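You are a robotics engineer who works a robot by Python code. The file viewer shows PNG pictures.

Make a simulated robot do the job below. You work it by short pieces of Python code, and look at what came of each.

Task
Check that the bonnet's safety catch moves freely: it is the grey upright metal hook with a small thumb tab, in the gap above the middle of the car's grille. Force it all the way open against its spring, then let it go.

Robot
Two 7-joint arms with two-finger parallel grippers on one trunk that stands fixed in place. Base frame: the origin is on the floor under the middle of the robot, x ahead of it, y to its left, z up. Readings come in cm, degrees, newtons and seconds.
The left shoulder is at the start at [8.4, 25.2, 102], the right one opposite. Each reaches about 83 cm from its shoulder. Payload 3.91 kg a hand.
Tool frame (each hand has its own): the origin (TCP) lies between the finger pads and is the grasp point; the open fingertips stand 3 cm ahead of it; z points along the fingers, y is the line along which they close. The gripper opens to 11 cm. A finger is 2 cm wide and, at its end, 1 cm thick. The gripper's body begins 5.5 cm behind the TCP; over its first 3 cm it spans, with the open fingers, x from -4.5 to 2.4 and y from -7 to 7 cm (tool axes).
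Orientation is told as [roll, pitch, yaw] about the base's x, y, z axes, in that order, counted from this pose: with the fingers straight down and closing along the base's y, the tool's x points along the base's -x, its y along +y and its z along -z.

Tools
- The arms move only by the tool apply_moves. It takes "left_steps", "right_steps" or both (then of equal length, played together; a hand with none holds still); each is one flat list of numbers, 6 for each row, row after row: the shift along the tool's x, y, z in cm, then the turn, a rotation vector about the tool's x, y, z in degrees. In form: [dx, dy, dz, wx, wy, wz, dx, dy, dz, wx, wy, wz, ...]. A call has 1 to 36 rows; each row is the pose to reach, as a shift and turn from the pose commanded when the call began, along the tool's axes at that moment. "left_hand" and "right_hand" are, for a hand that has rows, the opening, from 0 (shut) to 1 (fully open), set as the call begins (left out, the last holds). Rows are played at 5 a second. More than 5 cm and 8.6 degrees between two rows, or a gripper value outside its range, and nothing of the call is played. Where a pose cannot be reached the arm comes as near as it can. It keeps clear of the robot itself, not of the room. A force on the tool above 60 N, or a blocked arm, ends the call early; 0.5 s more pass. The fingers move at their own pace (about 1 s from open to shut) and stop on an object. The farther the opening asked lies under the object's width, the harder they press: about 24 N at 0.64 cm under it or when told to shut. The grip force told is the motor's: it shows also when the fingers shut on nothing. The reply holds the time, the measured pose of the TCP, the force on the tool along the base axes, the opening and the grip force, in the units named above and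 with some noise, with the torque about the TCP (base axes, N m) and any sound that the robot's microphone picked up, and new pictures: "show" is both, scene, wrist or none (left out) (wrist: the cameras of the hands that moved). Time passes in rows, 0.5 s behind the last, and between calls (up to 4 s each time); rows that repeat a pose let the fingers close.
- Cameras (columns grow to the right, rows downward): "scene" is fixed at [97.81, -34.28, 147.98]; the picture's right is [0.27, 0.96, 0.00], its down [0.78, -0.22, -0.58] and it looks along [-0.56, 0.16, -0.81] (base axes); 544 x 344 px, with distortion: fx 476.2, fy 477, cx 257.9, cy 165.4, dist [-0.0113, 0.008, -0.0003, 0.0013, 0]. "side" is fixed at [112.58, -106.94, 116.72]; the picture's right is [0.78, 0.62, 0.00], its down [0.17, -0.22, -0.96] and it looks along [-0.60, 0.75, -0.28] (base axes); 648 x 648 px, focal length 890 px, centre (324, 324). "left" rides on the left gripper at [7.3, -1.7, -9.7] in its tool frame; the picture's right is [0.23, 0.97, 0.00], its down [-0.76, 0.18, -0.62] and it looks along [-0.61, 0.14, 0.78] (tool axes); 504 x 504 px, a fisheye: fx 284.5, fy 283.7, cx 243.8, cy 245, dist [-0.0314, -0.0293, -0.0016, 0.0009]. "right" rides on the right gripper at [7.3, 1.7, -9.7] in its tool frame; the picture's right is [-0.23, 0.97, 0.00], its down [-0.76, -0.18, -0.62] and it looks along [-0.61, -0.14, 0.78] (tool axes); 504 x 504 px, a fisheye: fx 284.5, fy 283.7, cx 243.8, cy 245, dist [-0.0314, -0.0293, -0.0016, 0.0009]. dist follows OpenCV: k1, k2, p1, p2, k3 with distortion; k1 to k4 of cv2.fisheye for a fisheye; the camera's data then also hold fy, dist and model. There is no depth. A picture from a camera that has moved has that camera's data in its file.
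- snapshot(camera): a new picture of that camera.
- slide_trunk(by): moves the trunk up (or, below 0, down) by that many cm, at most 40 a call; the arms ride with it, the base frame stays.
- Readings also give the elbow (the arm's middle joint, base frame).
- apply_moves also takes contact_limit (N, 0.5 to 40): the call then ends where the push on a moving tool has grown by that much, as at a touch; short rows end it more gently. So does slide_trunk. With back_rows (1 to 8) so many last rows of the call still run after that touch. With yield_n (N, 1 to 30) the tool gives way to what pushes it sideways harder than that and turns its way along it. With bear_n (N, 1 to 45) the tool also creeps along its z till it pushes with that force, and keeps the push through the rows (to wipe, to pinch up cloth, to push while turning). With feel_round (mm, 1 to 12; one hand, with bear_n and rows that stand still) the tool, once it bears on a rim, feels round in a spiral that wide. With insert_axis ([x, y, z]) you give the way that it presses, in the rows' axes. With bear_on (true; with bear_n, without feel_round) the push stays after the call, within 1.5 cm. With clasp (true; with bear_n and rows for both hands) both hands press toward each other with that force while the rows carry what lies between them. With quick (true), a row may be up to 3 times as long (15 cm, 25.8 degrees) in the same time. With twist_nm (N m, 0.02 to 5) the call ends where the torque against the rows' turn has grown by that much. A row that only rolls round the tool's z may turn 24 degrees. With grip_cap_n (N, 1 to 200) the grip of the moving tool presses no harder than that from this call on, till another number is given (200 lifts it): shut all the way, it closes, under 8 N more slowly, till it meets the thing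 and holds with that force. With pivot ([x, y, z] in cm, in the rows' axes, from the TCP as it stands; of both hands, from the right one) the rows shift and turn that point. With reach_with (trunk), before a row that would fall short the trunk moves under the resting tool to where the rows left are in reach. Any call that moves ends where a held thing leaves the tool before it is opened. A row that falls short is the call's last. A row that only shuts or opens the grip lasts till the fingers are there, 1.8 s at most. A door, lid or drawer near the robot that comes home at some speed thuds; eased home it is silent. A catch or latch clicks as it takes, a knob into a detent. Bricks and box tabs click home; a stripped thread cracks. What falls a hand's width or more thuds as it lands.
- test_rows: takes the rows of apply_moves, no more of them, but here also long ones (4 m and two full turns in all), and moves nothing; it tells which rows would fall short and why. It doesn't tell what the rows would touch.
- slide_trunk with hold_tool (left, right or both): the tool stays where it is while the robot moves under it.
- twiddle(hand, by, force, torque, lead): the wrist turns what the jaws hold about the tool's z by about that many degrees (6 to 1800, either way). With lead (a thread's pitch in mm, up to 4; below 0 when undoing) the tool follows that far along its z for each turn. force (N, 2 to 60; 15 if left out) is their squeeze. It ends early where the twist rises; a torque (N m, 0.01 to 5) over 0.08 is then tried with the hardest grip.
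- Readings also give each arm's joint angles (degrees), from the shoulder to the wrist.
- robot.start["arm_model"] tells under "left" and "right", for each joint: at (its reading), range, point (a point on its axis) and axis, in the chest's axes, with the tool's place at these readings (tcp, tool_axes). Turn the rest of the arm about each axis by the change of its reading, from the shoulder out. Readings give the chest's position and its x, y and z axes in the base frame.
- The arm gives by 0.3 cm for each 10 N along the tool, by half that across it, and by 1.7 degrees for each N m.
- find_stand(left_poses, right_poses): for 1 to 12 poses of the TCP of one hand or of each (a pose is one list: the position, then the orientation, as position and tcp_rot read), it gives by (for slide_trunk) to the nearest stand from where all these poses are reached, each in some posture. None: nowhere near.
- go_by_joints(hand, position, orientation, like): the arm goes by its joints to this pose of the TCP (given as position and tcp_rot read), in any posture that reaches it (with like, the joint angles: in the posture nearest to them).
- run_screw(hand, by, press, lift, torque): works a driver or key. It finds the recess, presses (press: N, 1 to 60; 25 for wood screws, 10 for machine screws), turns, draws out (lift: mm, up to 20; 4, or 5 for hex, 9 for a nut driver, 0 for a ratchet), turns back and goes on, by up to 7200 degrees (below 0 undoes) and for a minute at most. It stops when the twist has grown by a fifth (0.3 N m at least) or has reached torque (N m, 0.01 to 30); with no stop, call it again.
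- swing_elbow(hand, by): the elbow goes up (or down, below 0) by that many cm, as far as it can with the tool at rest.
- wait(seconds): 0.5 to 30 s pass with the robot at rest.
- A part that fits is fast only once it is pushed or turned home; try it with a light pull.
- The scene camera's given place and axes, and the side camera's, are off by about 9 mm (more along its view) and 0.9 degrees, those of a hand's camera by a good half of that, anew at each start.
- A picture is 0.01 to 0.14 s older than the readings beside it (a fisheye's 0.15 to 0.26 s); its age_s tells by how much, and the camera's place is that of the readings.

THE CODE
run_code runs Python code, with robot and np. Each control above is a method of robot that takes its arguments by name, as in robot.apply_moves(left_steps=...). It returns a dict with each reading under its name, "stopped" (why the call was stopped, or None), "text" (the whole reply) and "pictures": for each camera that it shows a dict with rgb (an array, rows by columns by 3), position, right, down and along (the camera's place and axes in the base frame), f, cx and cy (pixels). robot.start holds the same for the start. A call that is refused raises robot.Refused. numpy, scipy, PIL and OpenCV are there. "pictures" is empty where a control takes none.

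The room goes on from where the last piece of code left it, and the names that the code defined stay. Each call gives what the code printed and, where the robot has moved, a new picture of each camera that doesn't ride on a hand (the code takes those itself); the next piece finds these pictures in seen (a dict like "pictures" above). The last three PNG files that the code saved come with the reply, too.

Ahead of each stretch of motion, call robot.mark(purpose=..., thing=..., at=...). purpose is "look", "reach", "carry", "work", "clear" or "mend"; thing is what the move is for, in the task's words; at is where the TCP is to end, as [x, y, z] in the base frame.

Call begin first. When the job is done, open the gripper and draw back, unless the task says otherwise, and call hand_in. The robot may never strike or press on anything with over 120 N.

Request:
begin()

```text
The code runs in /workdir/runs/start0.
t: 0.0
left_position: [49.58, 5.6, 97.87]
left_tcp_rot: [0.1, 0.0, 0.1]
left_ft_force: [0.3, -0.1, 0.4]
left_ft_torque: [0.01, 0.0, 0.0]
left_width: 10.98
left_gripper_force: 0.0
left_joint angles: [125.4, 16.7, -64.9, 94.3, 92.8, -115.2, 78.4]
left_elbow: [41.0, 32.17, 103.78]
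right_position: [41.95, -42.49, 100.04]
right_tcp_rot: [-0.1, 0.0, 0.1]
right_ft_force: [-0.7, 0.2, 0.1]
right_ft_torque: [0.03, -0.01, 0.0]
right_width: 10.98
right_gripper_force: 0.0
right_joint angles: [25.0, 116.0, 22.6, 110.3, 118.0, -91.4, 28.0]
right_elbow: [13.56, -54.92, 116.9]
trunk travel left (down, up): [-28.0, 23.5]
chest position: [6.79, -0.07, 103.06]
chest axes: [[0.8225, 0.0, -0.5688], [0.0, 1.0, 0.0], [0.5688, 0.0, 0.8225]]
at 0 s; pictures: scene, side
```

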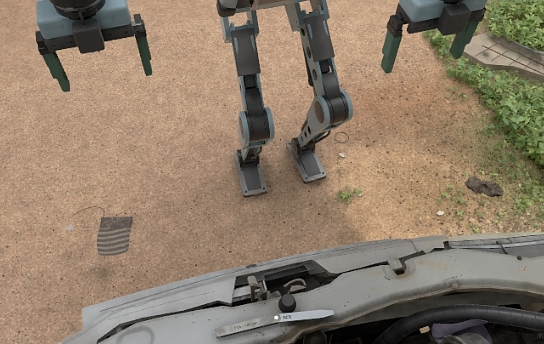

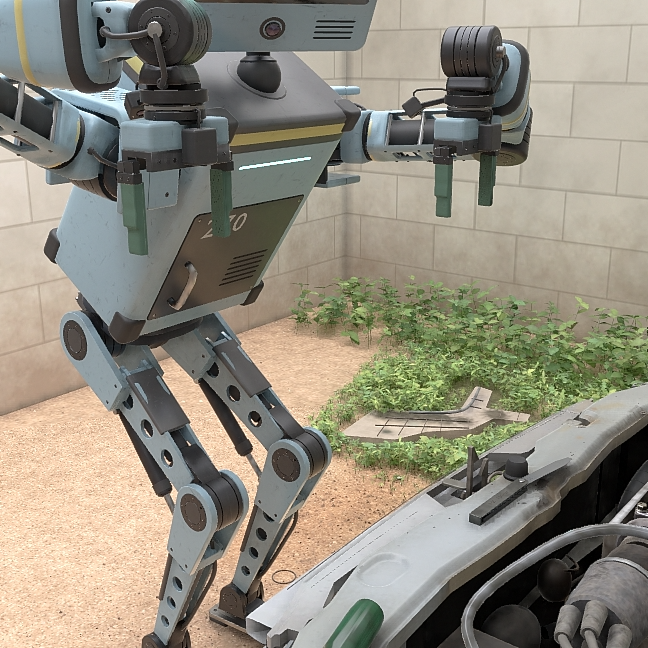

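```python
from PIL import Image
import cv2
print(robot.start.keys())
P=robot.start['pictures']
def crop(p,box,s,name):
    im=Image.fromarray(p['rgb']).crop(box); im=im.resize((im.width*s,im.height*s),Image.BICUBIC); im.save(name)
crop(P['scene'],(210,245,350,344),7,'a.png')
crop(P['side'],(410,420,590,540),6,'b.png')
L=robot.snapshot(camera='left');R=robot.snapshot(camera='right')
print(L.keys())
Image.fromarray(np.hstack([L['pictures']['left']['rgb'],R['pictures']['right']['rgb']])).save('c.png')
for k in P: print({a:b for a,b in P[k].items() if a!='rgb'})
print({a:b for a,b in L['pictures']['left'].items() if a!='rgb'})
print(robot.start['arm_model'])
```

```text
dict_keys(['stopped', 'text', 't', 'left_position', 'left_tcp_rot', 'left_ft_force', 'left_ft_torque', 'left_width', 'left_gripper_force', 'left_joint angles', 'left_elbow', 'right_position', 'right_tcp_rot', 'right_ft_force', 'right_ft_torque', 'right_width', 'right_gripper_force', 'right_joint angles', 'right_elbow', 'trunk travel left (down, up)', 'chest position', 'chest axes', 'pictures', 'arm_model'])
dict_keys(['stopped', 'text', 'taken', 'pictures'])
{'position': array([ 97.81, -34.28, 147.98]), 'right': array([0.2699, 0.9629, 0.    ]), 'down': array([ 0.7832, -0.2196, -0.5817]), 'along': array([-0.5601,  0.157 , -0.8134]), 'f': 476.2, 'cx': 257.9, 'cy': 165.4, 'fy': 477.0, 'dist': array([-0.0113,  0.008 , -0.0003,  0.0013,  0.    ]), 'model': 'radial', 'age_s': 0.045}
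{'position': array([ 34.68, -40.76, 109.69]), 'right': array([ 2.268e-01,  9.739e-01, -8.000e-04]), 'down': array([ 0.7609, -0.1767,  0.6244]), 'along': array([ 0.6079, -0.1422, -0.7812]), 'f': 284.5, 'cx': 243.8, 'cy': 245.0, 'fy': 283.7, 'dist': array([-0.0314, -0.0293, -0.0016,  0.0009]), 'model': 'fisheye', 'age_s': 0.238}
{'position': array([ 42.33,   3.78, 107.74]), 'right': array([-2.272e-01,  9.738e-01,  1.000e-04]), 'down': array([0.7617, 0.1777, 0.6231]), 'along': array([ 0.6067,  0.1417, -0.7822]), 'f': 284.5, 'cx': 243.8, 'cy': 245.0, 'fy': 283.7, 'dist': array([-0.0314, -0.0293, -0.0016,  0.0009]), 'model': 'fisheye', 'age_s': 0.151}
{'position': array([ 112.58, -106.94,  116.72]), 'right': array([0.7842, 0.6205, 0.    ]), 'down': array([ 0.1748, -0.2209, -0.9595]), 'along': array([-0.5954,  0.7525, -0.2817]), 'f': 890.2, 'cx': 324.0, 'cy': 324.0, 'age_s': 0.084}
{'position': array([ 42.33,   3.78, 107.74]), 'right': array([-2.272e-01,  9.738e-01,  1.000e-04]), 'down': array([0.7617, 0.1777, 0.6231]), 'along': array([ 0.6067,  0.1417, -0.7822]), 'f': 284.5, 'cx': 243.8, 'cy': 245.0, 'fy': 283.7, 'dist': array([-0.0314, -0.0293, -0.0016,  0.0009]), 'model': 'fisheye', 'age_s': 0.151}
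{'left': {'at': [125.37, 16.74, -64.9, 94.32, 92.79, -115.17, 78.45], 'range': [[-66.0, 170.0], [-23.0, 147.0], [-147.0, 147.0], [2.0, 144.0], [-164.0, 164.0], [-115.0, 115.0], [-172.0, 172.0]], 'point': [[2.0, 18.2, 0.0], [2.0, 25.2, 0.0], [9.8, 28.07, 5.53], [27.89, 32.18, 19.94], [29.32, 24.13, 26.17], [27.4, 5.62, 35.65], [30.53, 5.62, 31.12]], 'axis': [[0.0, -1.0, 0.0], [-0.5788, 0.0, 0.8155], [-0.7809, -0.288, -0.5543], [0.6238, -0.4063, -0.6677], [0.0917, 0.8864, -0.4537], [-0.8057, -0.2017, -0.5569], [-0.5686, 0.0001, 0.8226]], 'slides': [False, False, False, False, False, False, False], 'tcp': [38.21, 5.61, 20.02], 'tool_axes': [[-0.8226, -0.0015, -0.5686], [-0.0011, 1.0, -0.0009], [0.5686, -0.0001, -0.8226]]}, 'right': {'at': [25.0, 115.96, 22.61, 110.32, 117.97, -91.37, 28.03], 'range': [[-66.0, 170.0], [-23.0, 147.0], [-147.0, 147.0], [2.0, 144.0], [-164.0, 164.0], [-115.0, 115.0], [-172.0, 172.0]], 'point': [[2.0, -18.2, 0.0], [2.0, -25.2, 0.0], [0.15, -34.18, 3.96], [-2.08, -54.62, 15.31], [5.11, -52.35, 22.29], [19.99, -42.53, 33.19], [23.12, -42.53, 28.67]], 'axis': [[0.0, -1.0, 0.0], [-0.9063, 0.0, -0.4225], [-0.1849, -0.8991, 0.3967], [-0.6991, 0.4041, 0.5899], [0.7119, 0.47, 0.5218], [0.3865, -0.8826, 0.2676], [0.5692, -0.0001, -0.8222]], 'slides': [False, False, False, False, False, False, False], 'tcp': [30.8, -42.54, 17.57], 'tool_axes': [[-0.8222, -0.0002, -0.5692], [-0.0001, 1.0, -0.0002], [0.5692, -0.0001, -0.8222]]}}
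at 0 s; pictures: a.png, b.png, c.png
```

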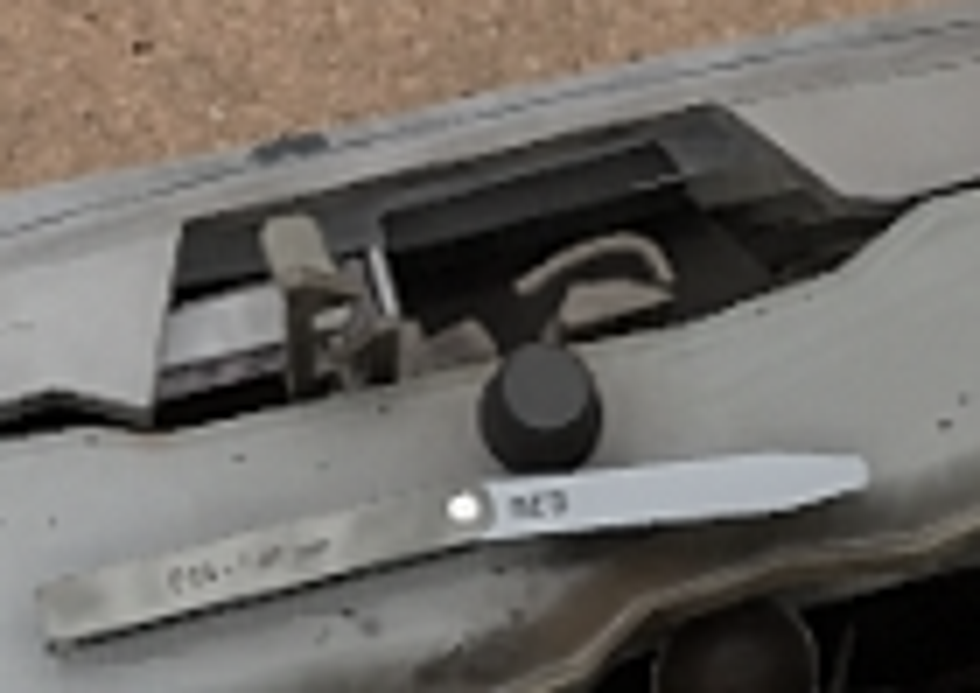

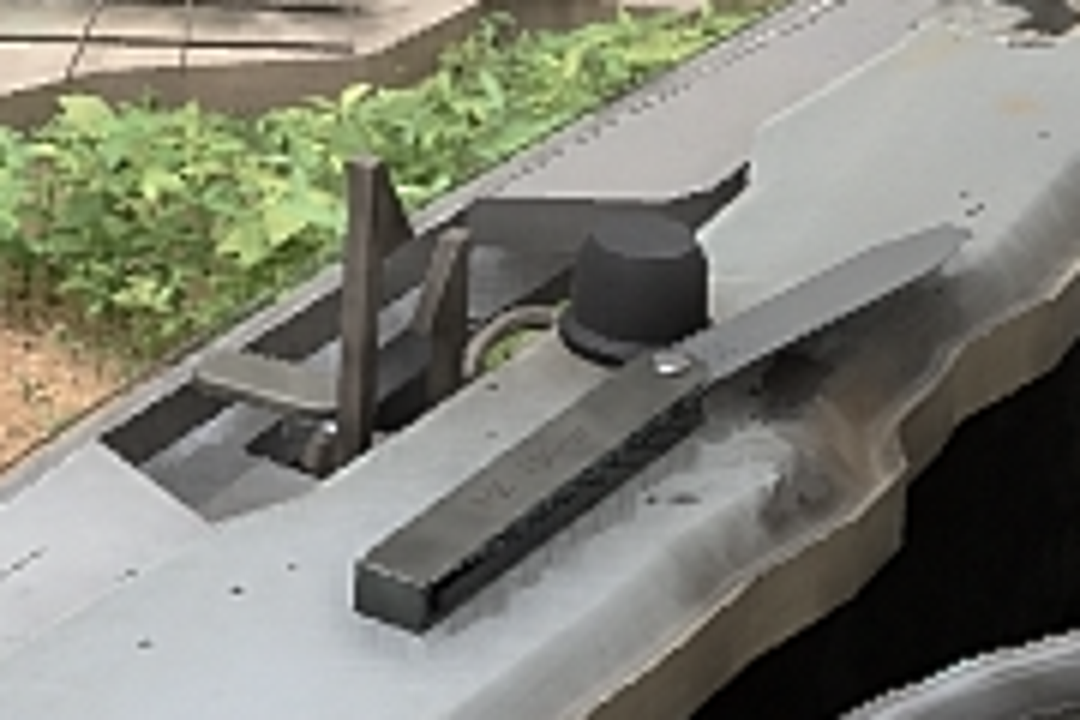

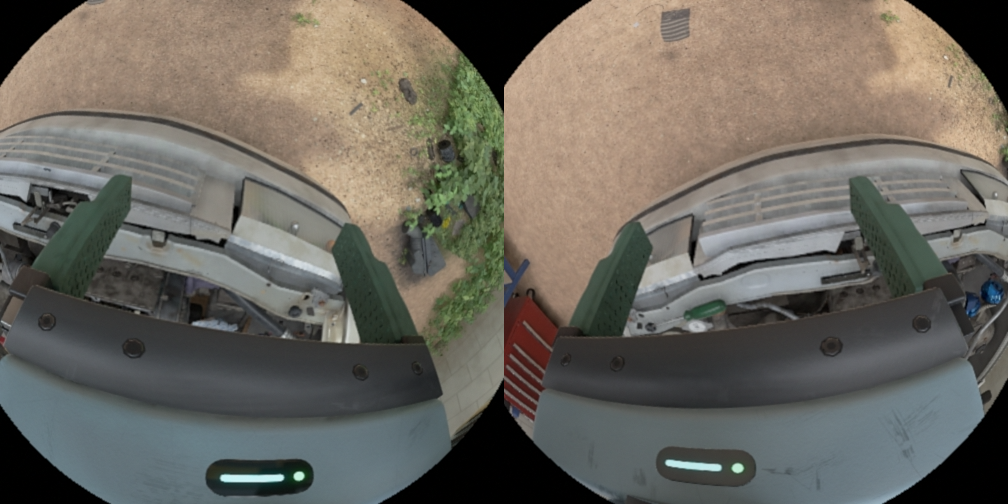

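```python
def ray(p,u,v):
    K=np.array([[p['f'],0,p['cx']],[0,p.get('fy',p['f']),p['cy']],[0,0,1.]])
    pt=np.array([[[u,v]]],float)
    if p.get('model')=='fisheye': n=cv2.fisheye.undistortPoints(pt,K,np.array(p['dist'],float))[0,0]
    elif 'dist' in p: n=cv2.undistortPoints(pt,K,np.array(p['dist'],float))[0,0]
    else: n=np.array([(u-p['cx'])/p['f'],(v-p['cy'])/p['f']])
    d=n[0]*p['right']+n[1]*p['down']+p['along']
    return np.array(p['position'],float),d/np.linalg.norm(d)
def tri(obs):
    A=np.zeros((3,3));b=np.zeros(3);rs=[ray(*o) for o in obs]
    for o,d in rs:
        M=np.eye(3)-np.outer(d,d);A+=M;b+=M@o
    x=np.linalg.solve(A,b)
    return x.round(2),[round(float(np.linalg.norm(np.cross(x-o,d))),2) for o,d in rs]
def proj(p,X):
    X=np.atleast_2d(np.array(X,float))-p['position']
    c=np.stack([X@p['right'],X@p['down'],X@p['along']],1)
    K=np.array([[p['f'],0,p['cx']],[0,p.get('fy',p['f']),p['cy']],[0,0,1.]])
    if p.get('model')=='fisheye': return cv2.fisheye.projectPoints(c[None],np.zeros(3),np.zeros(3),K,np.array(p['dist'],float))[0][0]
    return cv2.projectPoints(c,np.zeros(3),np.zeros(3),K,np.array(p.get('dist',np.zeros(5)),float))[0][:,0]
sc=lambda x,y:(P['scene'],210+(x+.5)/7-.5,245+(y+.5)/7-.5)
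sd=lambda x,y:(P['side'],410+(x+.5)/6-.5,420+(y+.5)/6-.5)
for n,a,b in [('tab tip',(288,220),(207,362)),('hook top',(295,283),(365,160)),('nose',(357,293),(412,236)),('buffer top',(546,385),(640,232)),('rivet',(462,507),(672,364)),('blade tip',(866,470),(965,232)),('handle end',(45,612),(392,575)),('second',(385,325),(455,232))]:
    print(n,tri([sc(*a),sd(*b)]))
crop(L['pictures']['left'],(0,160,110,250),9,'a.png')
crop(R['pictures']['right'],(300,220,400,310),9,'b.png')
```

```text
tab tip (array([ 66.79, -26.98,  71.6 ]), [0.21, 0.21])
hook top (array([ 70.36, -27.75,  76.95]), [0.27, 0.27])
nose (array([ 70.39, -26.22,  74.99]), [0.1, 0.1])
buffer top (array([ 73.35, -22.69,  74.59]), [0.22, 0.22])
rivet (array([ 75.21, -25.16,  73.47]), [0.15, 0.15])
blade tip (array([ 76.82, -16.07,  73.22]), [0.13, 0.13])
handle end (array([ 74.86, -34.69,  73.18]), [0.16, 0.16])
second (array([ 71.21, -25.86,  75.12]), [0.23, 0.23])
at 0 s; pictures: a.png, b.png
```

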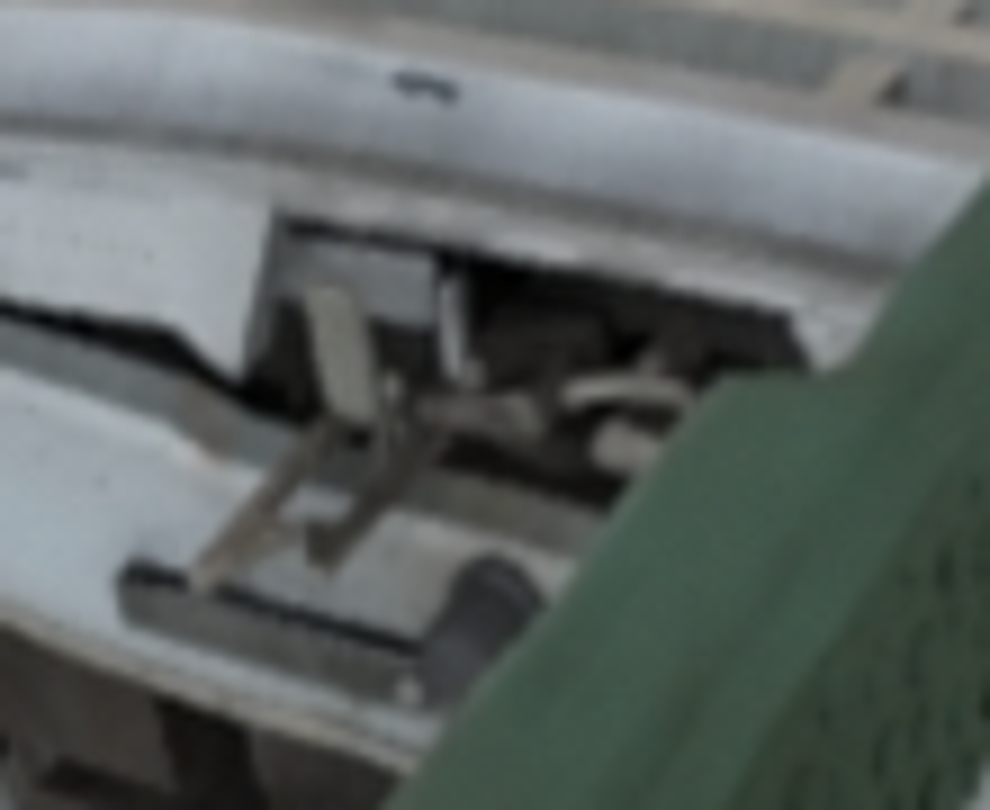

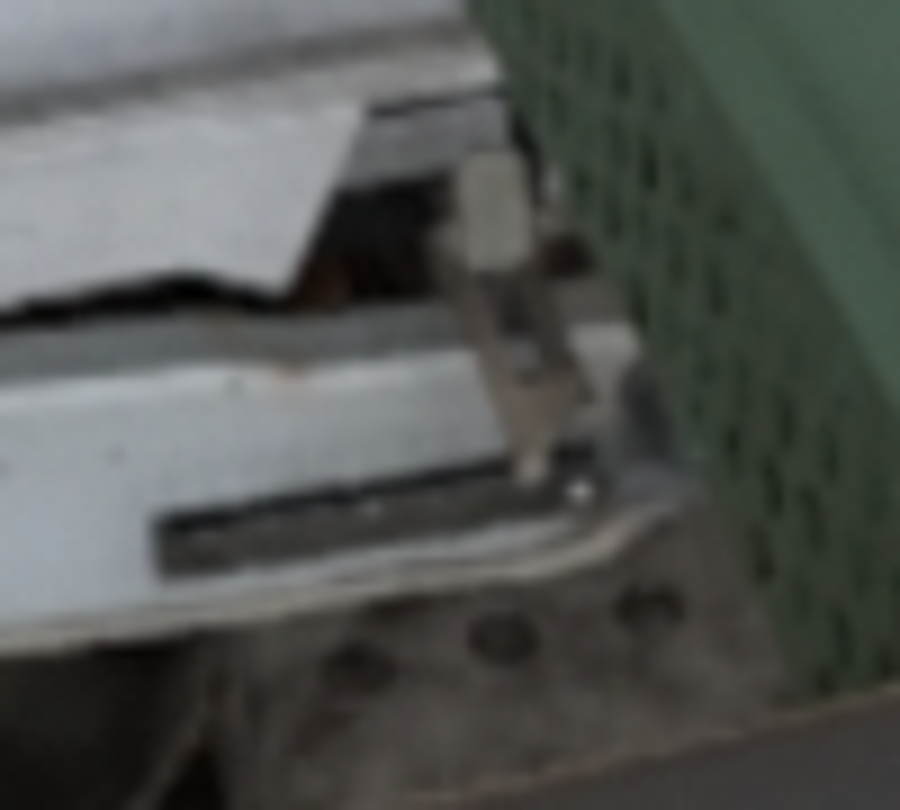

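```python
def avg(cam,n=8):
    ps=[robot.snapshot(camera=cam)['pictures'][cam] for _ in range(n)]
    p=dict(ps[-1]); p['rgb']=np.mean([q['rgb'].astype(float) for q in ps],0).round().astype(np.uint8); return p
def crop(p,box,s,name=None,g=1.0):
    a=(255*(p['rgb']/255.)**g).astype(np.uint8)
    im=Image.fromarray(a).crop(box); im=im.resize((im.width*s,im.height*s),Image.LANCZOS)
    if name: im.save(name)
    return im
A={c:avg(c) for c in ['scene','side','left','right']}
crop(A['scene'],(228,262,298,312),14,'a.png',.7)
crop(A['side'],(425,435,515,515),12,'b.png',.7)
crop(A['left'],(10,180,80,240),14,'c.png',.7)
lf=lambda x,y:(A['left'],0+(x+.5)/9-.5,160+(y+.5)/9-.5)
rt=lambda x,y:(A['right'],300+(x+.5)/9-.5,220+(y+.5)/9-.5)
print('tab',tri([sc(288,220),sd(207,362),lf(330,288),rt(490,155)]),tri([lf(330,288),rt(490,155)]))
print('top',tri([sc(295,283),sd(365,160),lf(200,578),rt(532,470)]),tri([lf(200,578),rt(532,470)]))
print('rivet',tri([sc(462,507),sd(672,364),lf(407,690),rt(580,490)]),tri([lf(407,690),rt(580,490)]))
```

```text
tab (array([ 66.89, -27.69,  71.84]), [0.78, 0.16, 0.35, 0.61]) (array([ 66.91, -28.24,  71.6 ]), [0.01, 0.01])
top (array([ 70.39, -28.39,  77.11]), [0.76, 0.19, 0.39, 0.53]) (array([ 70.32, -28.9 ,  76.96]), [0.0, 0.0])
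rivet (array([ 75.23, -25.92,  73.67]), [0.79, 0.23, 0.46, 0.59]) (array([ 75.12, -26.47,  73.53]), [0.08, 0.08])
at 0 s; pictures: a.png, b.png, c.png
```

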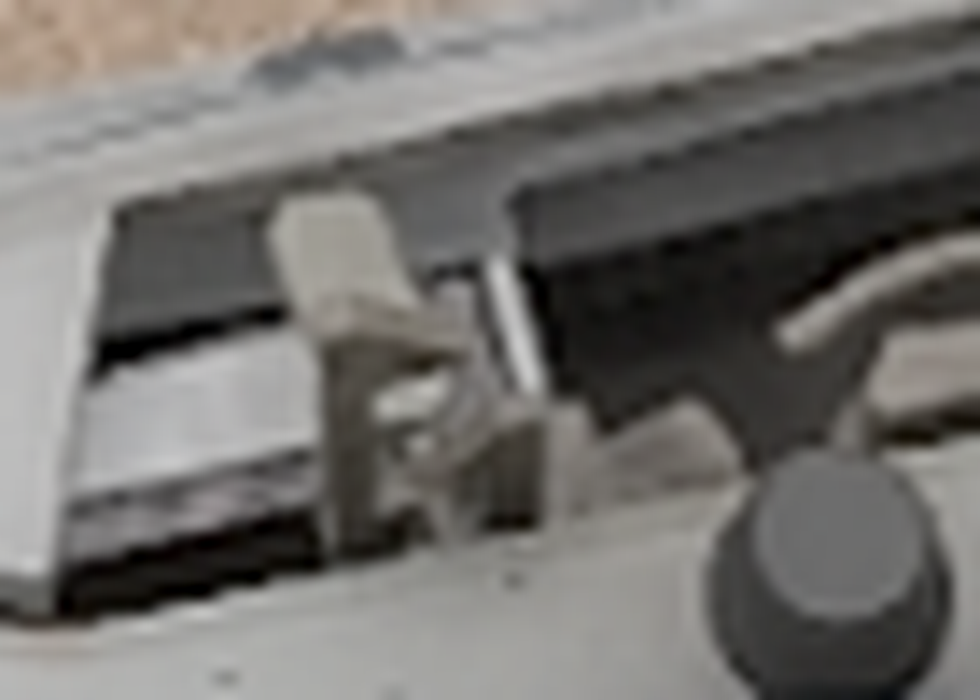

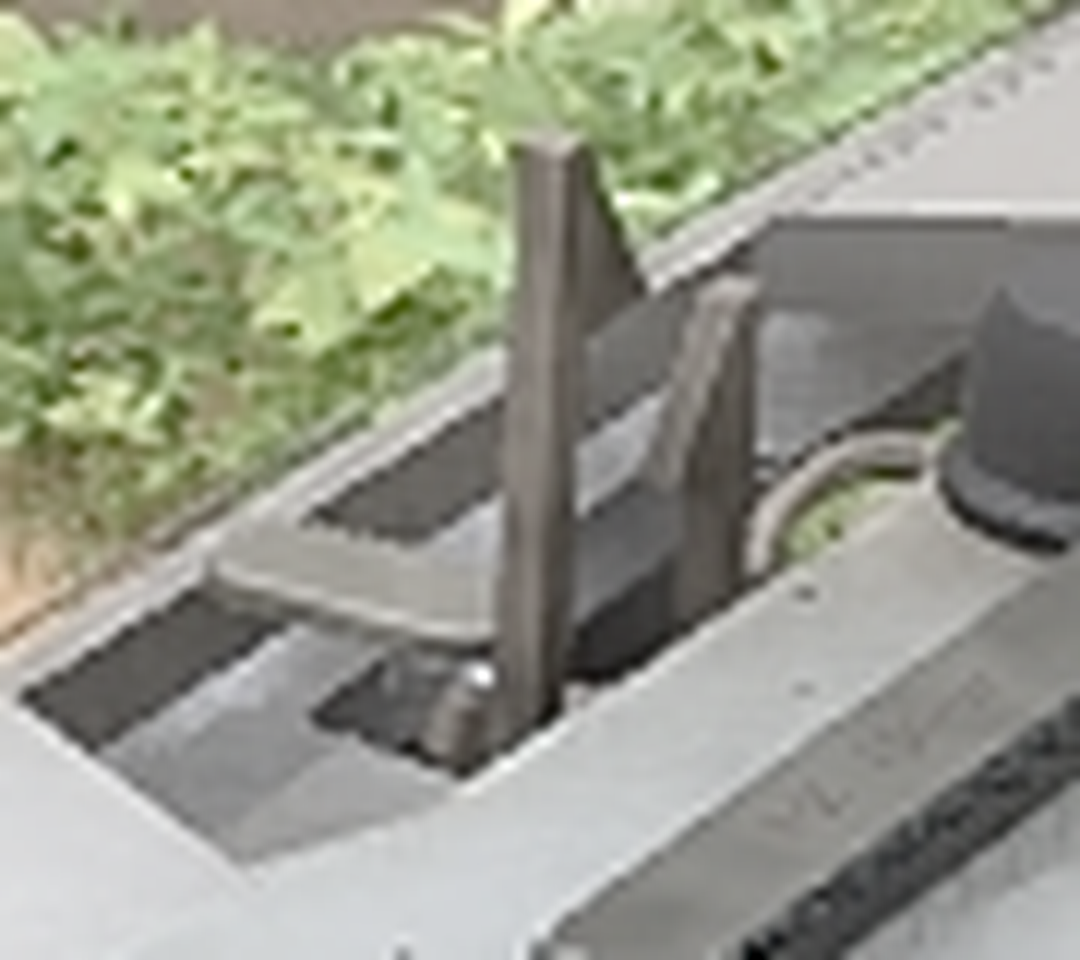

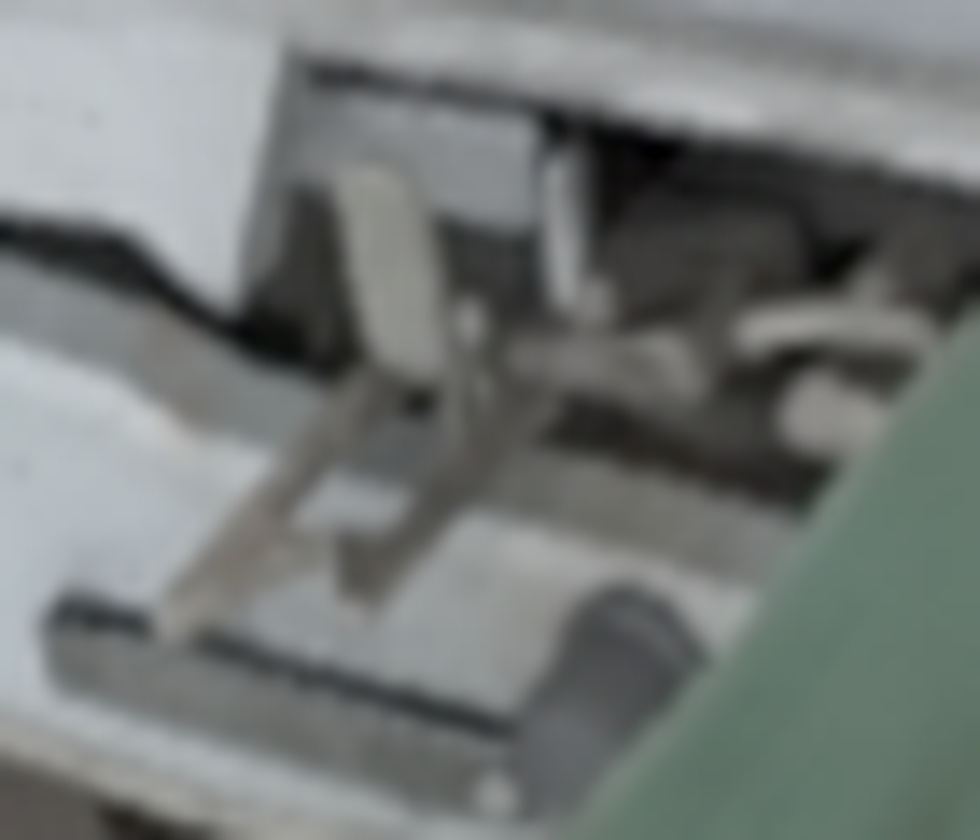

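```python
from scipy.spatial.transform import Rotation as Rot, Slerp
def onz(o,z):
    p,d=ray(*o); return (p+d*(z-p[2])/d[2]).round(2)
def onx(o,x):
    p,d=ray(*o); return (p+d*(x-p[0])/d[0]).round(2)
print('shiny',tri([(A['side'],464.5,490.8),(A['left'],43.1,202.0),rt(555,180)]),tri([(A['left'],43.1,202.0),rt(555,180)]))
print('gap front -y corner',tri([sc(185,225),sd(100,437)]),tri([lf(272,212),rt(362,110)]))
print('gap rear -y corner',tri([sc(155,415),sd(212,520)]),tri([lf(240,380),rt(287,292)]))
print('gap front +y corner',tri([sc(705,105),sd(475,200)]))
R0=np.diag([-1.,1,-1])
def ori(r,p,y): return Rot.from_euler('xyz',[r,p,y],degrees=True).as_matrix()@R0
cmd={'p':np.array(robot.start['right_position'],float),'R':ori(*robot.start['right_tcp_rot'])}
def rows(poses):
    out=[]
    for p,Rm in poses:
        out+=list(cmd['R'].T@(np.array(p)-cmd['p']))+list(Rot.from_matrix(cmd['R'].T@Rm).as_rotvec(degrees=True))
    return [float(v) for v in out]
def line(p,Rm,n,ease=True):
    s=Slerp([0,1],Rot.from_matrix([cmd['R'],Rm])); ts=np.arange(1,n+1)/n
    if ease: ts=ts*ts*(3-2*ts)
    return [(cmd['p']+(np.array(p)-cmd['p'])*t,s(min(t,1)).as_matrix()) for t in ts]
for a in (15,20,25):
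    Rw=ori(0,-a,0)
    tips=[(68.5,-26,81),(69.5,-25.7,74),(69.5,-31,73.5),(68,-26,70.5),(68,-29,70.5)]
    print(a,robot.test_rows(right_steps=rows([(np.array(t)-3*Rw[:,2],Rw) for t in tips]))['text'])
```

```text
shiny (array([ 68.89, -26.74,  71.06]), [0.2, 0.45, 0.46]) (array([ 68.54, -26.69,  71.45]), [0.4, 0.4])
gap front -y corner (array([ 65.92, -29.35,  70.73]), [0.18, 0.18]) (array([ 65.98, -30.66,  70.59]), [0.03, 0.03])
gap rear -y corner (array([ 69.97, -31.34,  70.99]), [0.62, 0.62]) (array([ 70.15, -32.42,  70.82]), [0.04, 0.04])
gap front +y corner (array([ 66.5 , -16.1 ,  70.96]), [0.13, 0.13])
15 every row is in reach
20 every row is in reach
25 every row is in reach
at 0 s; pictures: scene, side
```

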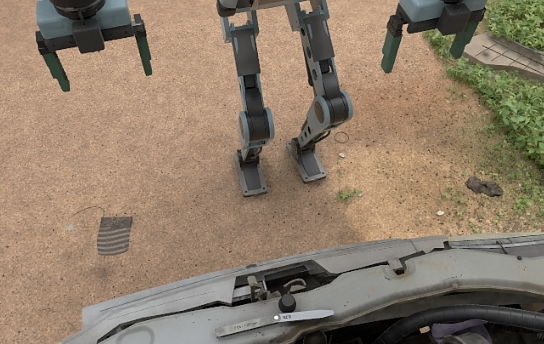

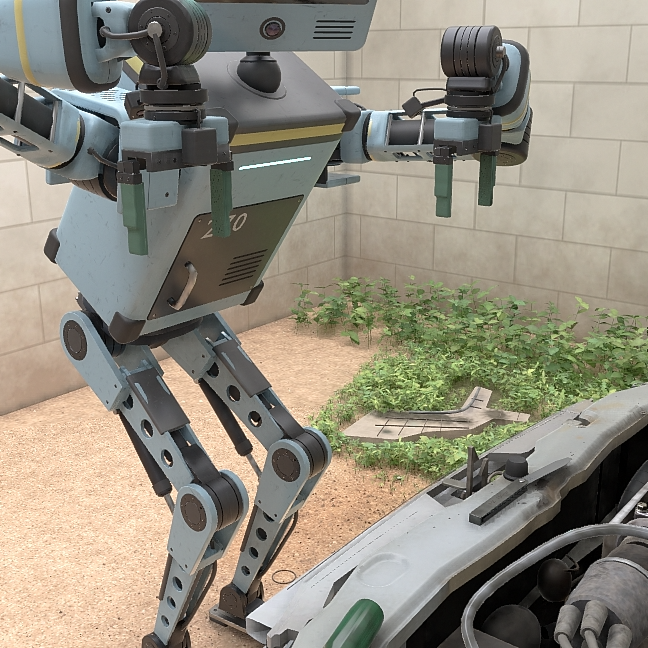

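```python
def go(poses,**k):
    r=robot.apply_moves(right_steps=rows(poses),**k)
    if not r['stopped']: cmd['p'],cmd['R']=np.array(poses[-1][0],float),poses[-1][1]
    else: cmd['p'],cmd['R']=np.array(r['right_position'],float),ori(*r['right_tcp_rot'])
    print('\n'.join(l for l in r['text'].split('\n') if not l.startswith('left')))
    return r
Rw=ori(0,-20,0)
p1=np.array([66.8,-25.5,80.5])-3*Rw[:,2]
robot.mark(purpose='reach',thing="bonnet's safety catch",at=[float(v) for v in p1])
r=go(line(p1,Rw,12),right_hand=0)
B=avg('right')
crop(B,(0,0,504,504),2,'a.png',.8)
crop(B,(130,110,330,290),5,'b.png',.7)
Bs=avg('side');crop(Bs,(400,380,560,530),6,'c.png',.8)
```

```text
t: 2.9
right_position: [65.93, -25.41, 83.26]
right_tcp_rot: [0.2, -19.9, -0.2]
right_ft_force: [0.3, 1.2, 0.0]
right_ft_torque: [0.02, -0.01, 0.01]
right_width: 0.0
right_gripper_force: 19.0
right_joint angles: [-36.5, 143.1, 59.1, 85.7, 91.6, -58.5, 49.0]
right_elbow: [35.63, -43.04, 109.21]
right joints allow a turn about the tool's z of: [120.0, -220.0]
trunk travel left (down, up): [-28.0, 23.5]
chest position: [6.8, -0.08, 103.03]
chest axes: [[0.8223, 0.0001, -0.5691], [0.0, 1.0, 0.0002], [0.5691, -0.0001, 0.8223]]
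at 3 s; pictures: scene, side, a.png, b.png, c.png
```

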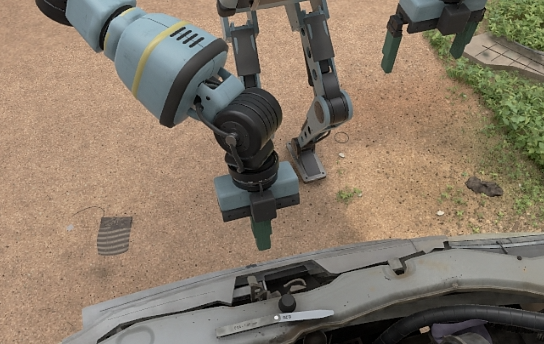

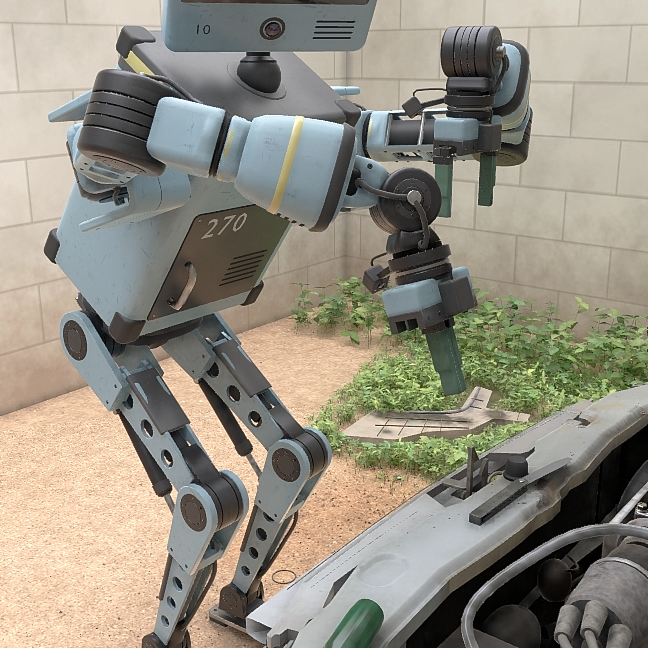

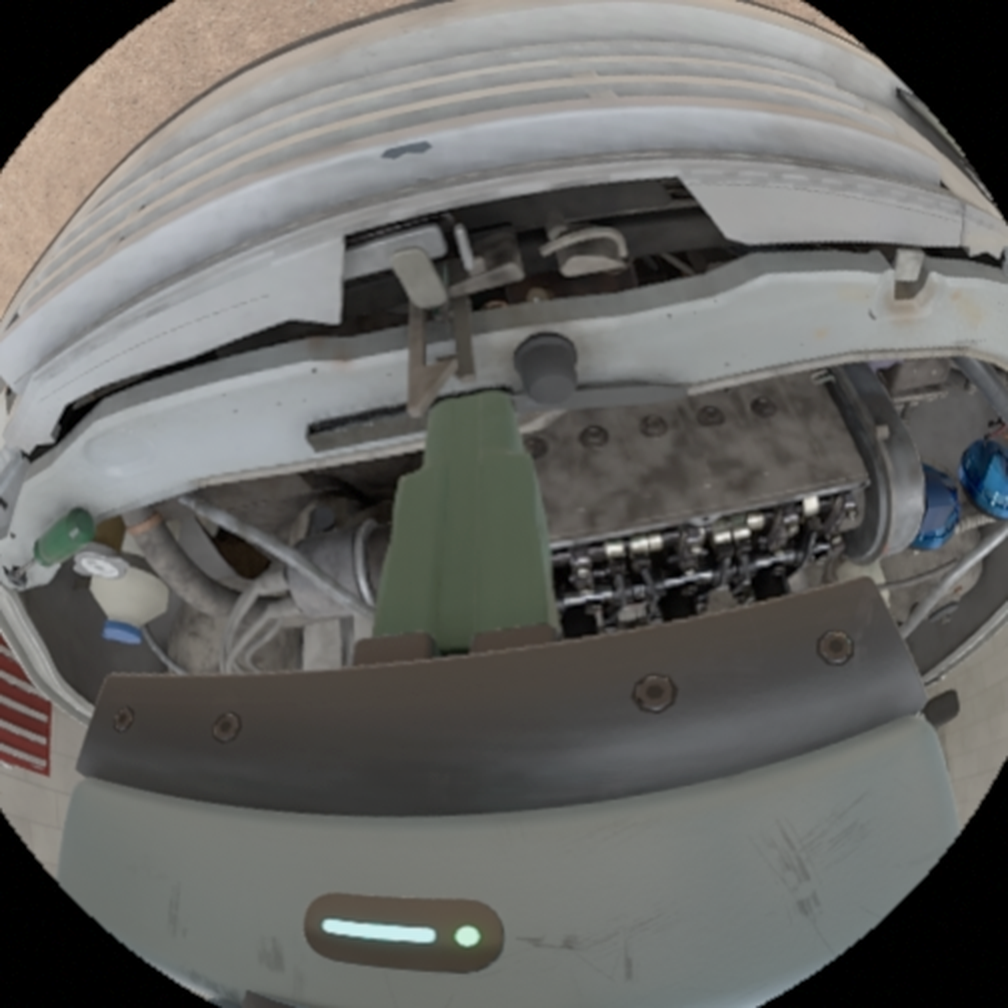

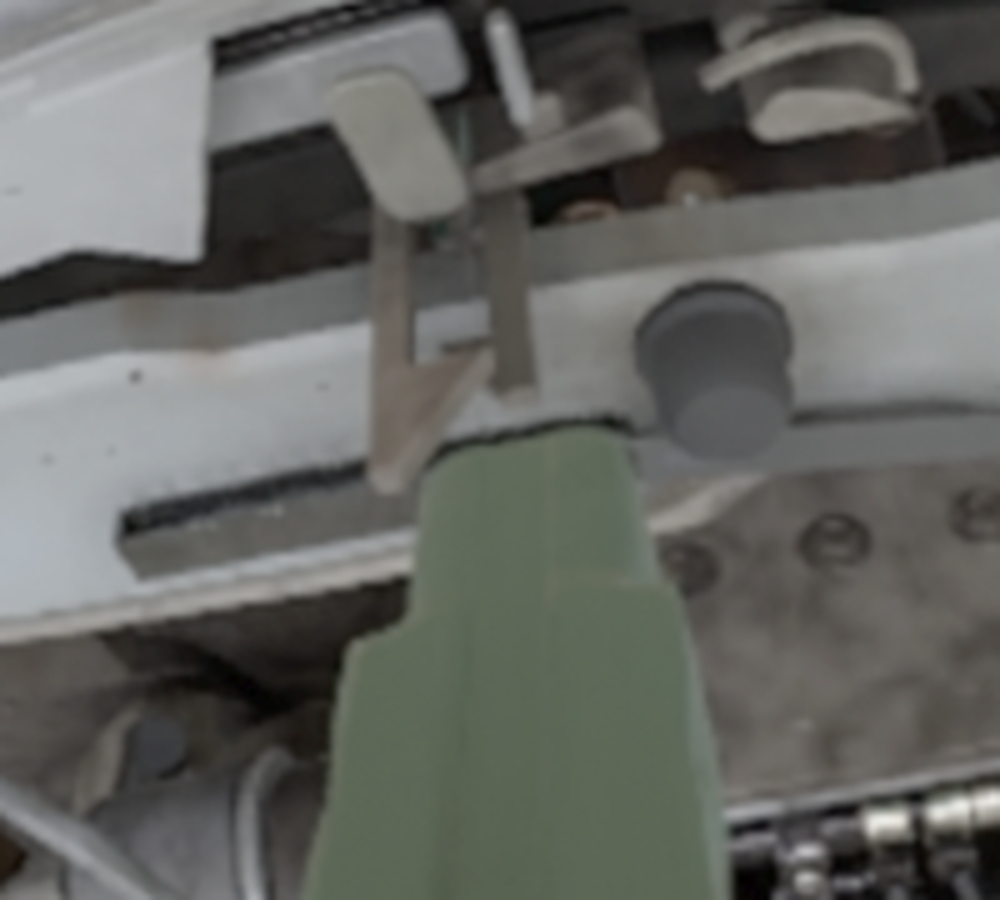

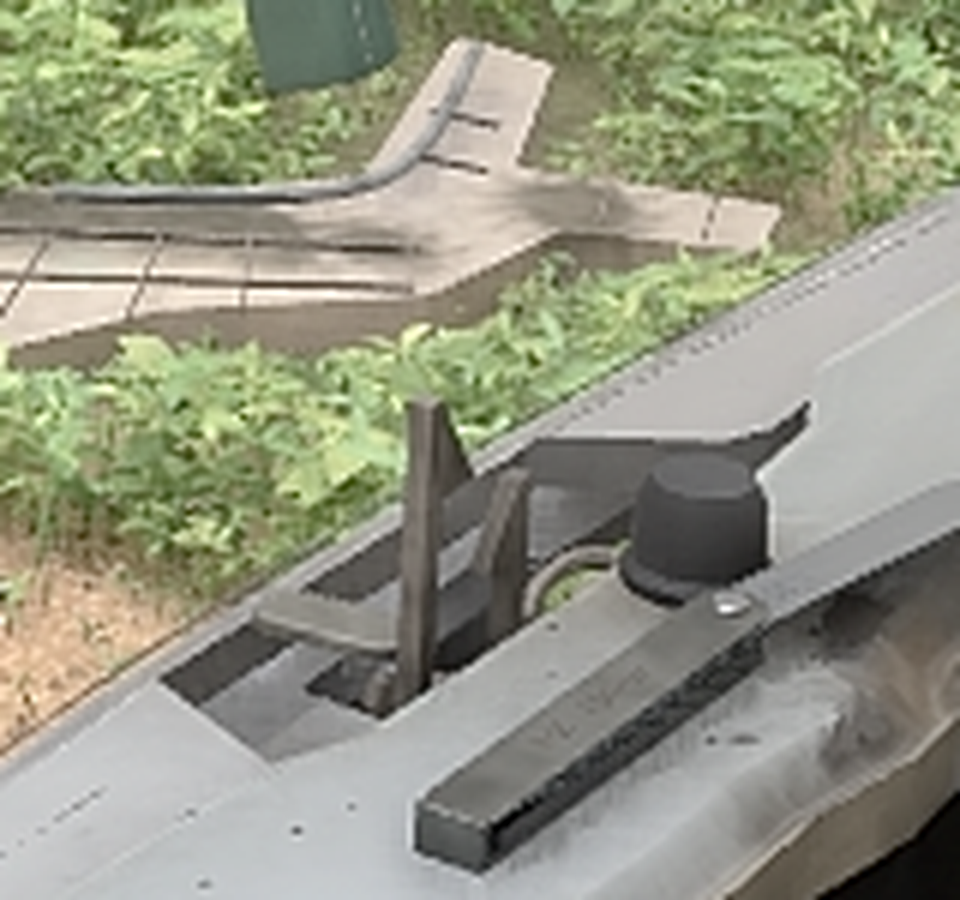

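```python
from PIL import ImageDraw
Bc=avg('scene');Bl=avg('left')
pm=np.array(r['right_position']);Rm=ori(*r['right_tcp_rot'])
cor=[pm+Rm@np.array([a,b,3]) for a in(-1,1) for b in(-1,1)]
def ov(p,box,s,pts,g=.8):
    im=crop(p,box,s,None,g);d=ImageDraw.Draw(im)
    for u,v in proj(p,pts):
        x,y=(u-box[0]+.5)*s,(v-box[1]+.5)*s;d.ellipse([x-3,y-3,x+3,y+3],fill='red')
    return im
ims=[ov(Bs,(425,360,485,420),8,cor),ov(Bc,(235,215,295,275),8,cor),ov(B,(205,180,265,240),8,cor)]
Image.fromarray(np.hstack([np.array(i) for i in ims])).save('a.png')
rb=lambda x,y:(B,130+(x+.5)/5-.5,110+(y+.5)/5-.5)
l2=lambda x,y:(A['left'],10+(x+.5)/14-.5,180+(y+.5)/14-.5)
s2=lambda x,y:(A['side'],425+(x+.5)/12-.5,435+(y+.5)/12-.5)
print('top',tri([rb(388,478),lf(200,578),rt(532,470)]),tri([rb(388,478),s2(550,140)]))
print('tab tip',tri([rb(362,75),lf(330,288),rt(490,155)]),tri([rb(362,75),s2(245,540)]))
print('nose',tri([rb(492,350),l2(335,545)]),tri([rb(492,350),s2(645,290)]))
print('post',tri([rb(518,392),l2(362,597)]),tri([rb(518,392),s2(735,285)]))
print('buffer',tri([rb(730,415),sd(640,232)]))
print('tab root',tri([rb(430,218),l2(410,385),rt(500,268)]))
crop(B,(170,95,270,215),9,'b.png',.55)
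crop(Bl,(0,170,90,270),10,'c.png',.6)
```

```text
top (array([ 70.34, -28.72,  76.86]), [0.34, 0.2, 0.17]) (array([ 70.13, -28.21,  77.08]), [0.19, 0.19])
tab tip (array([ 66.9 , -28.07,  71.57]), [0.3, 0.15, 0.17]) (array([ 66.81, -27.58,  71.92]), [0.19, 0.19])
nose (array([ 69.67, -26.64,  75.49]), [0.14, 0.14]) (array([ 70.23, -26.58,  75.01]), [0.26, 0.26])
post (array([ 70.62, -26.5 ,  75.37]), [0.05, 0.05]) (array([ 71.04, -26.39,  75.21]), [0.27, 0.27])
buffer (array([ 73.17, -23.34,  74.67]), [0.3, 0.3])
tab root (array([ 69.92, -27.84,  71.72]), [0.27, 0.21, 0.15])
at 3 s; pictures: a.png, b.png, c.png
```

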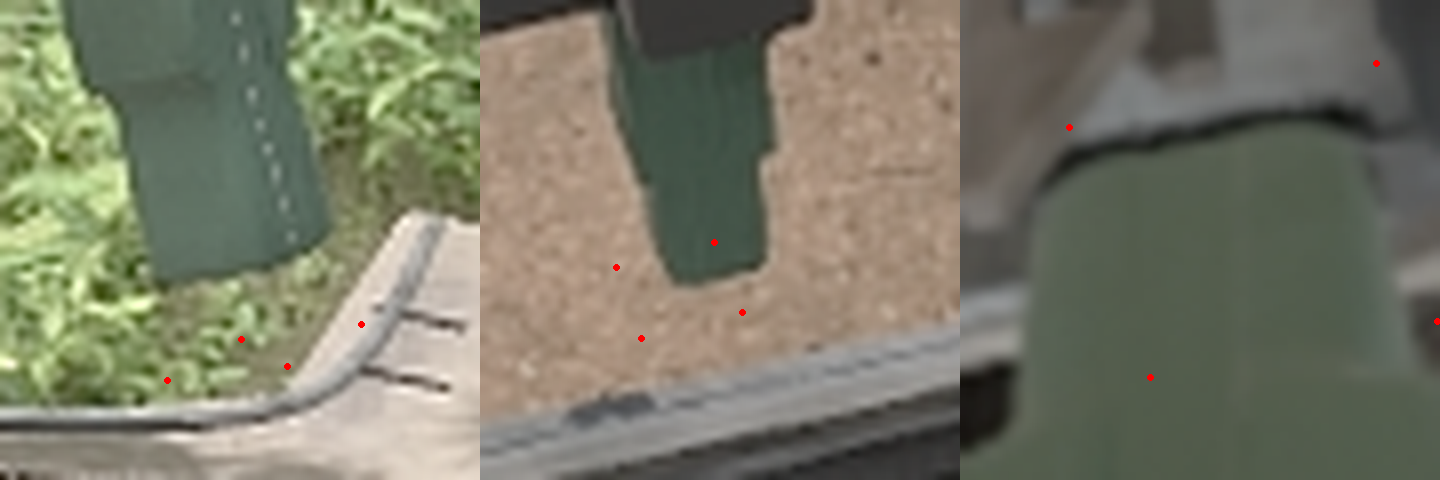

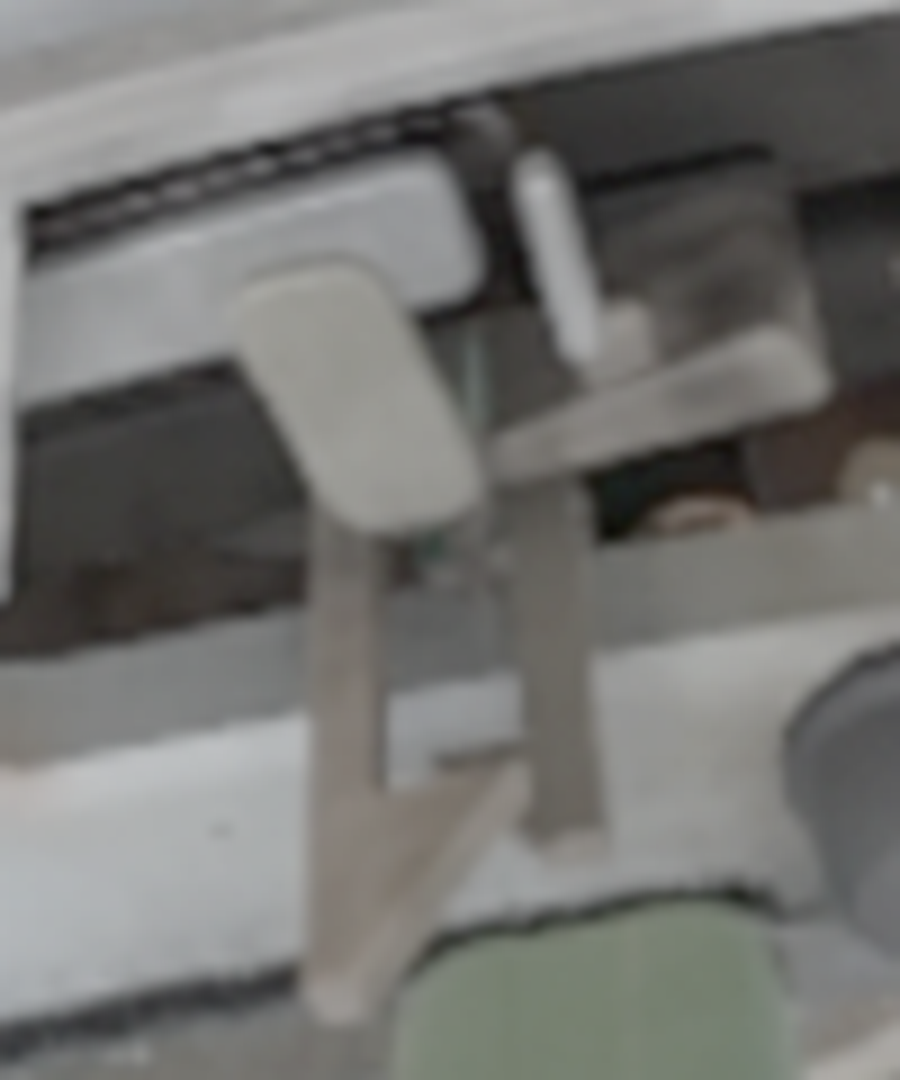

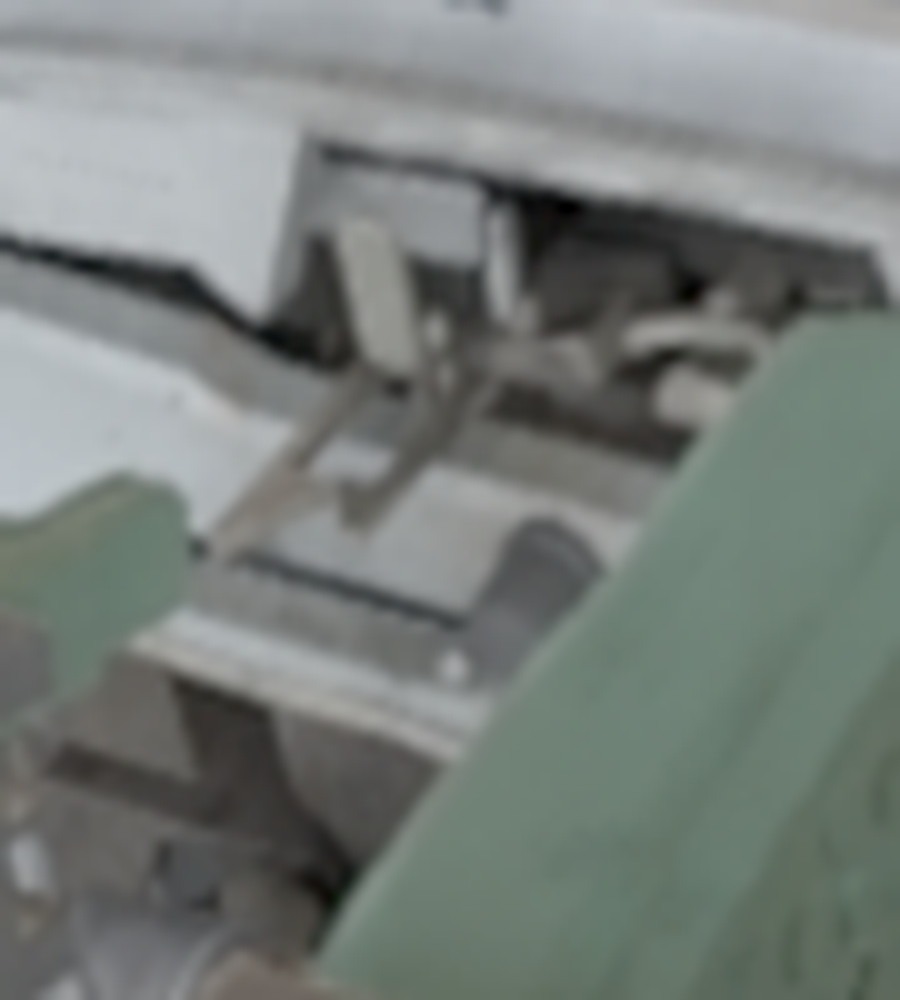

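```python
def corners(p,Rm,w): return [np.array(p)+Rm@np.array([a,b,3]) for b in(-w/2-1,-w/2,w/2,w/2+1) for a in(-1,1)]
S=robot.start
cr=corners(S['right_position'],ori(*S['right_tcp_rot']),10.98);cl=corners(S['left_position'],ori(*S['left_tcp_rot']),10.98)
def tile(p,pts,h=20,s=8):
    c=proj(p,pts).mean(0).round().astype(int);box=(c[0]-h,c[1]-h,c[0]+h,c[1]+h);print(box);return np.array(ov(p,box,s,pts))
rowsim=[np.hstack([tile(A[c],q) for q in (cr[:4],cr[4:],cl[:4],cl[4:])]) for c in('side','scene')]
Image.fromarray(np.vstack(rowsim)).save('a.png')
Image.fromarray(np.vstack([np.hstack([tile(A['right'],cr[:4],30),tile(A['right'],cr[4:],30),tile(Bl,cor,30)]),np.hstack([tile(A['left'],cl[:4],30),tile(A['left'],cl[4:],30),tile(B,cor,30)])])).save('b.png')
```

```text
(np.int64(118), np.int64(242), np.int64(158), np.int64(282))
(np.int64(201), np.int64(224), np.int64(241), np.int64(264))
(np.int64(424), np.int64(206), np.int64(464), np.int64(246))
(np.int64(466), np.int64(195), np.int64(506), np.int64(235))
(np.int64(44), np.int64(71), np.int64(84), np.int64(111))
(np.int64(125), np.int64(56), np.int64(165), np.int64(96))
(np.int64(362), np.int64(55), np.int64(402), np.int64(95))
(np.int64(430), np.int64(41), np.int64(470), np.int64(81))
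(np.int64(111), np.int64(197), np.int64(171), np.int64(257))
(np.int64(325), np.int64(155), np.int64(385), np.int64(215))
(np.int64(-9), np.int64(192), np.int64(51), np.int64(252))
(np.int64(106), np.int64(153), np.int64(166), np.int64(213))
(np.int64(317), np.int64(195), np.int64(377), np.int64(255))
(np.int64(212), np.int64(177), np.int64(272), np.int64(237))
at 3 s; pictures: a.png, b.png
```

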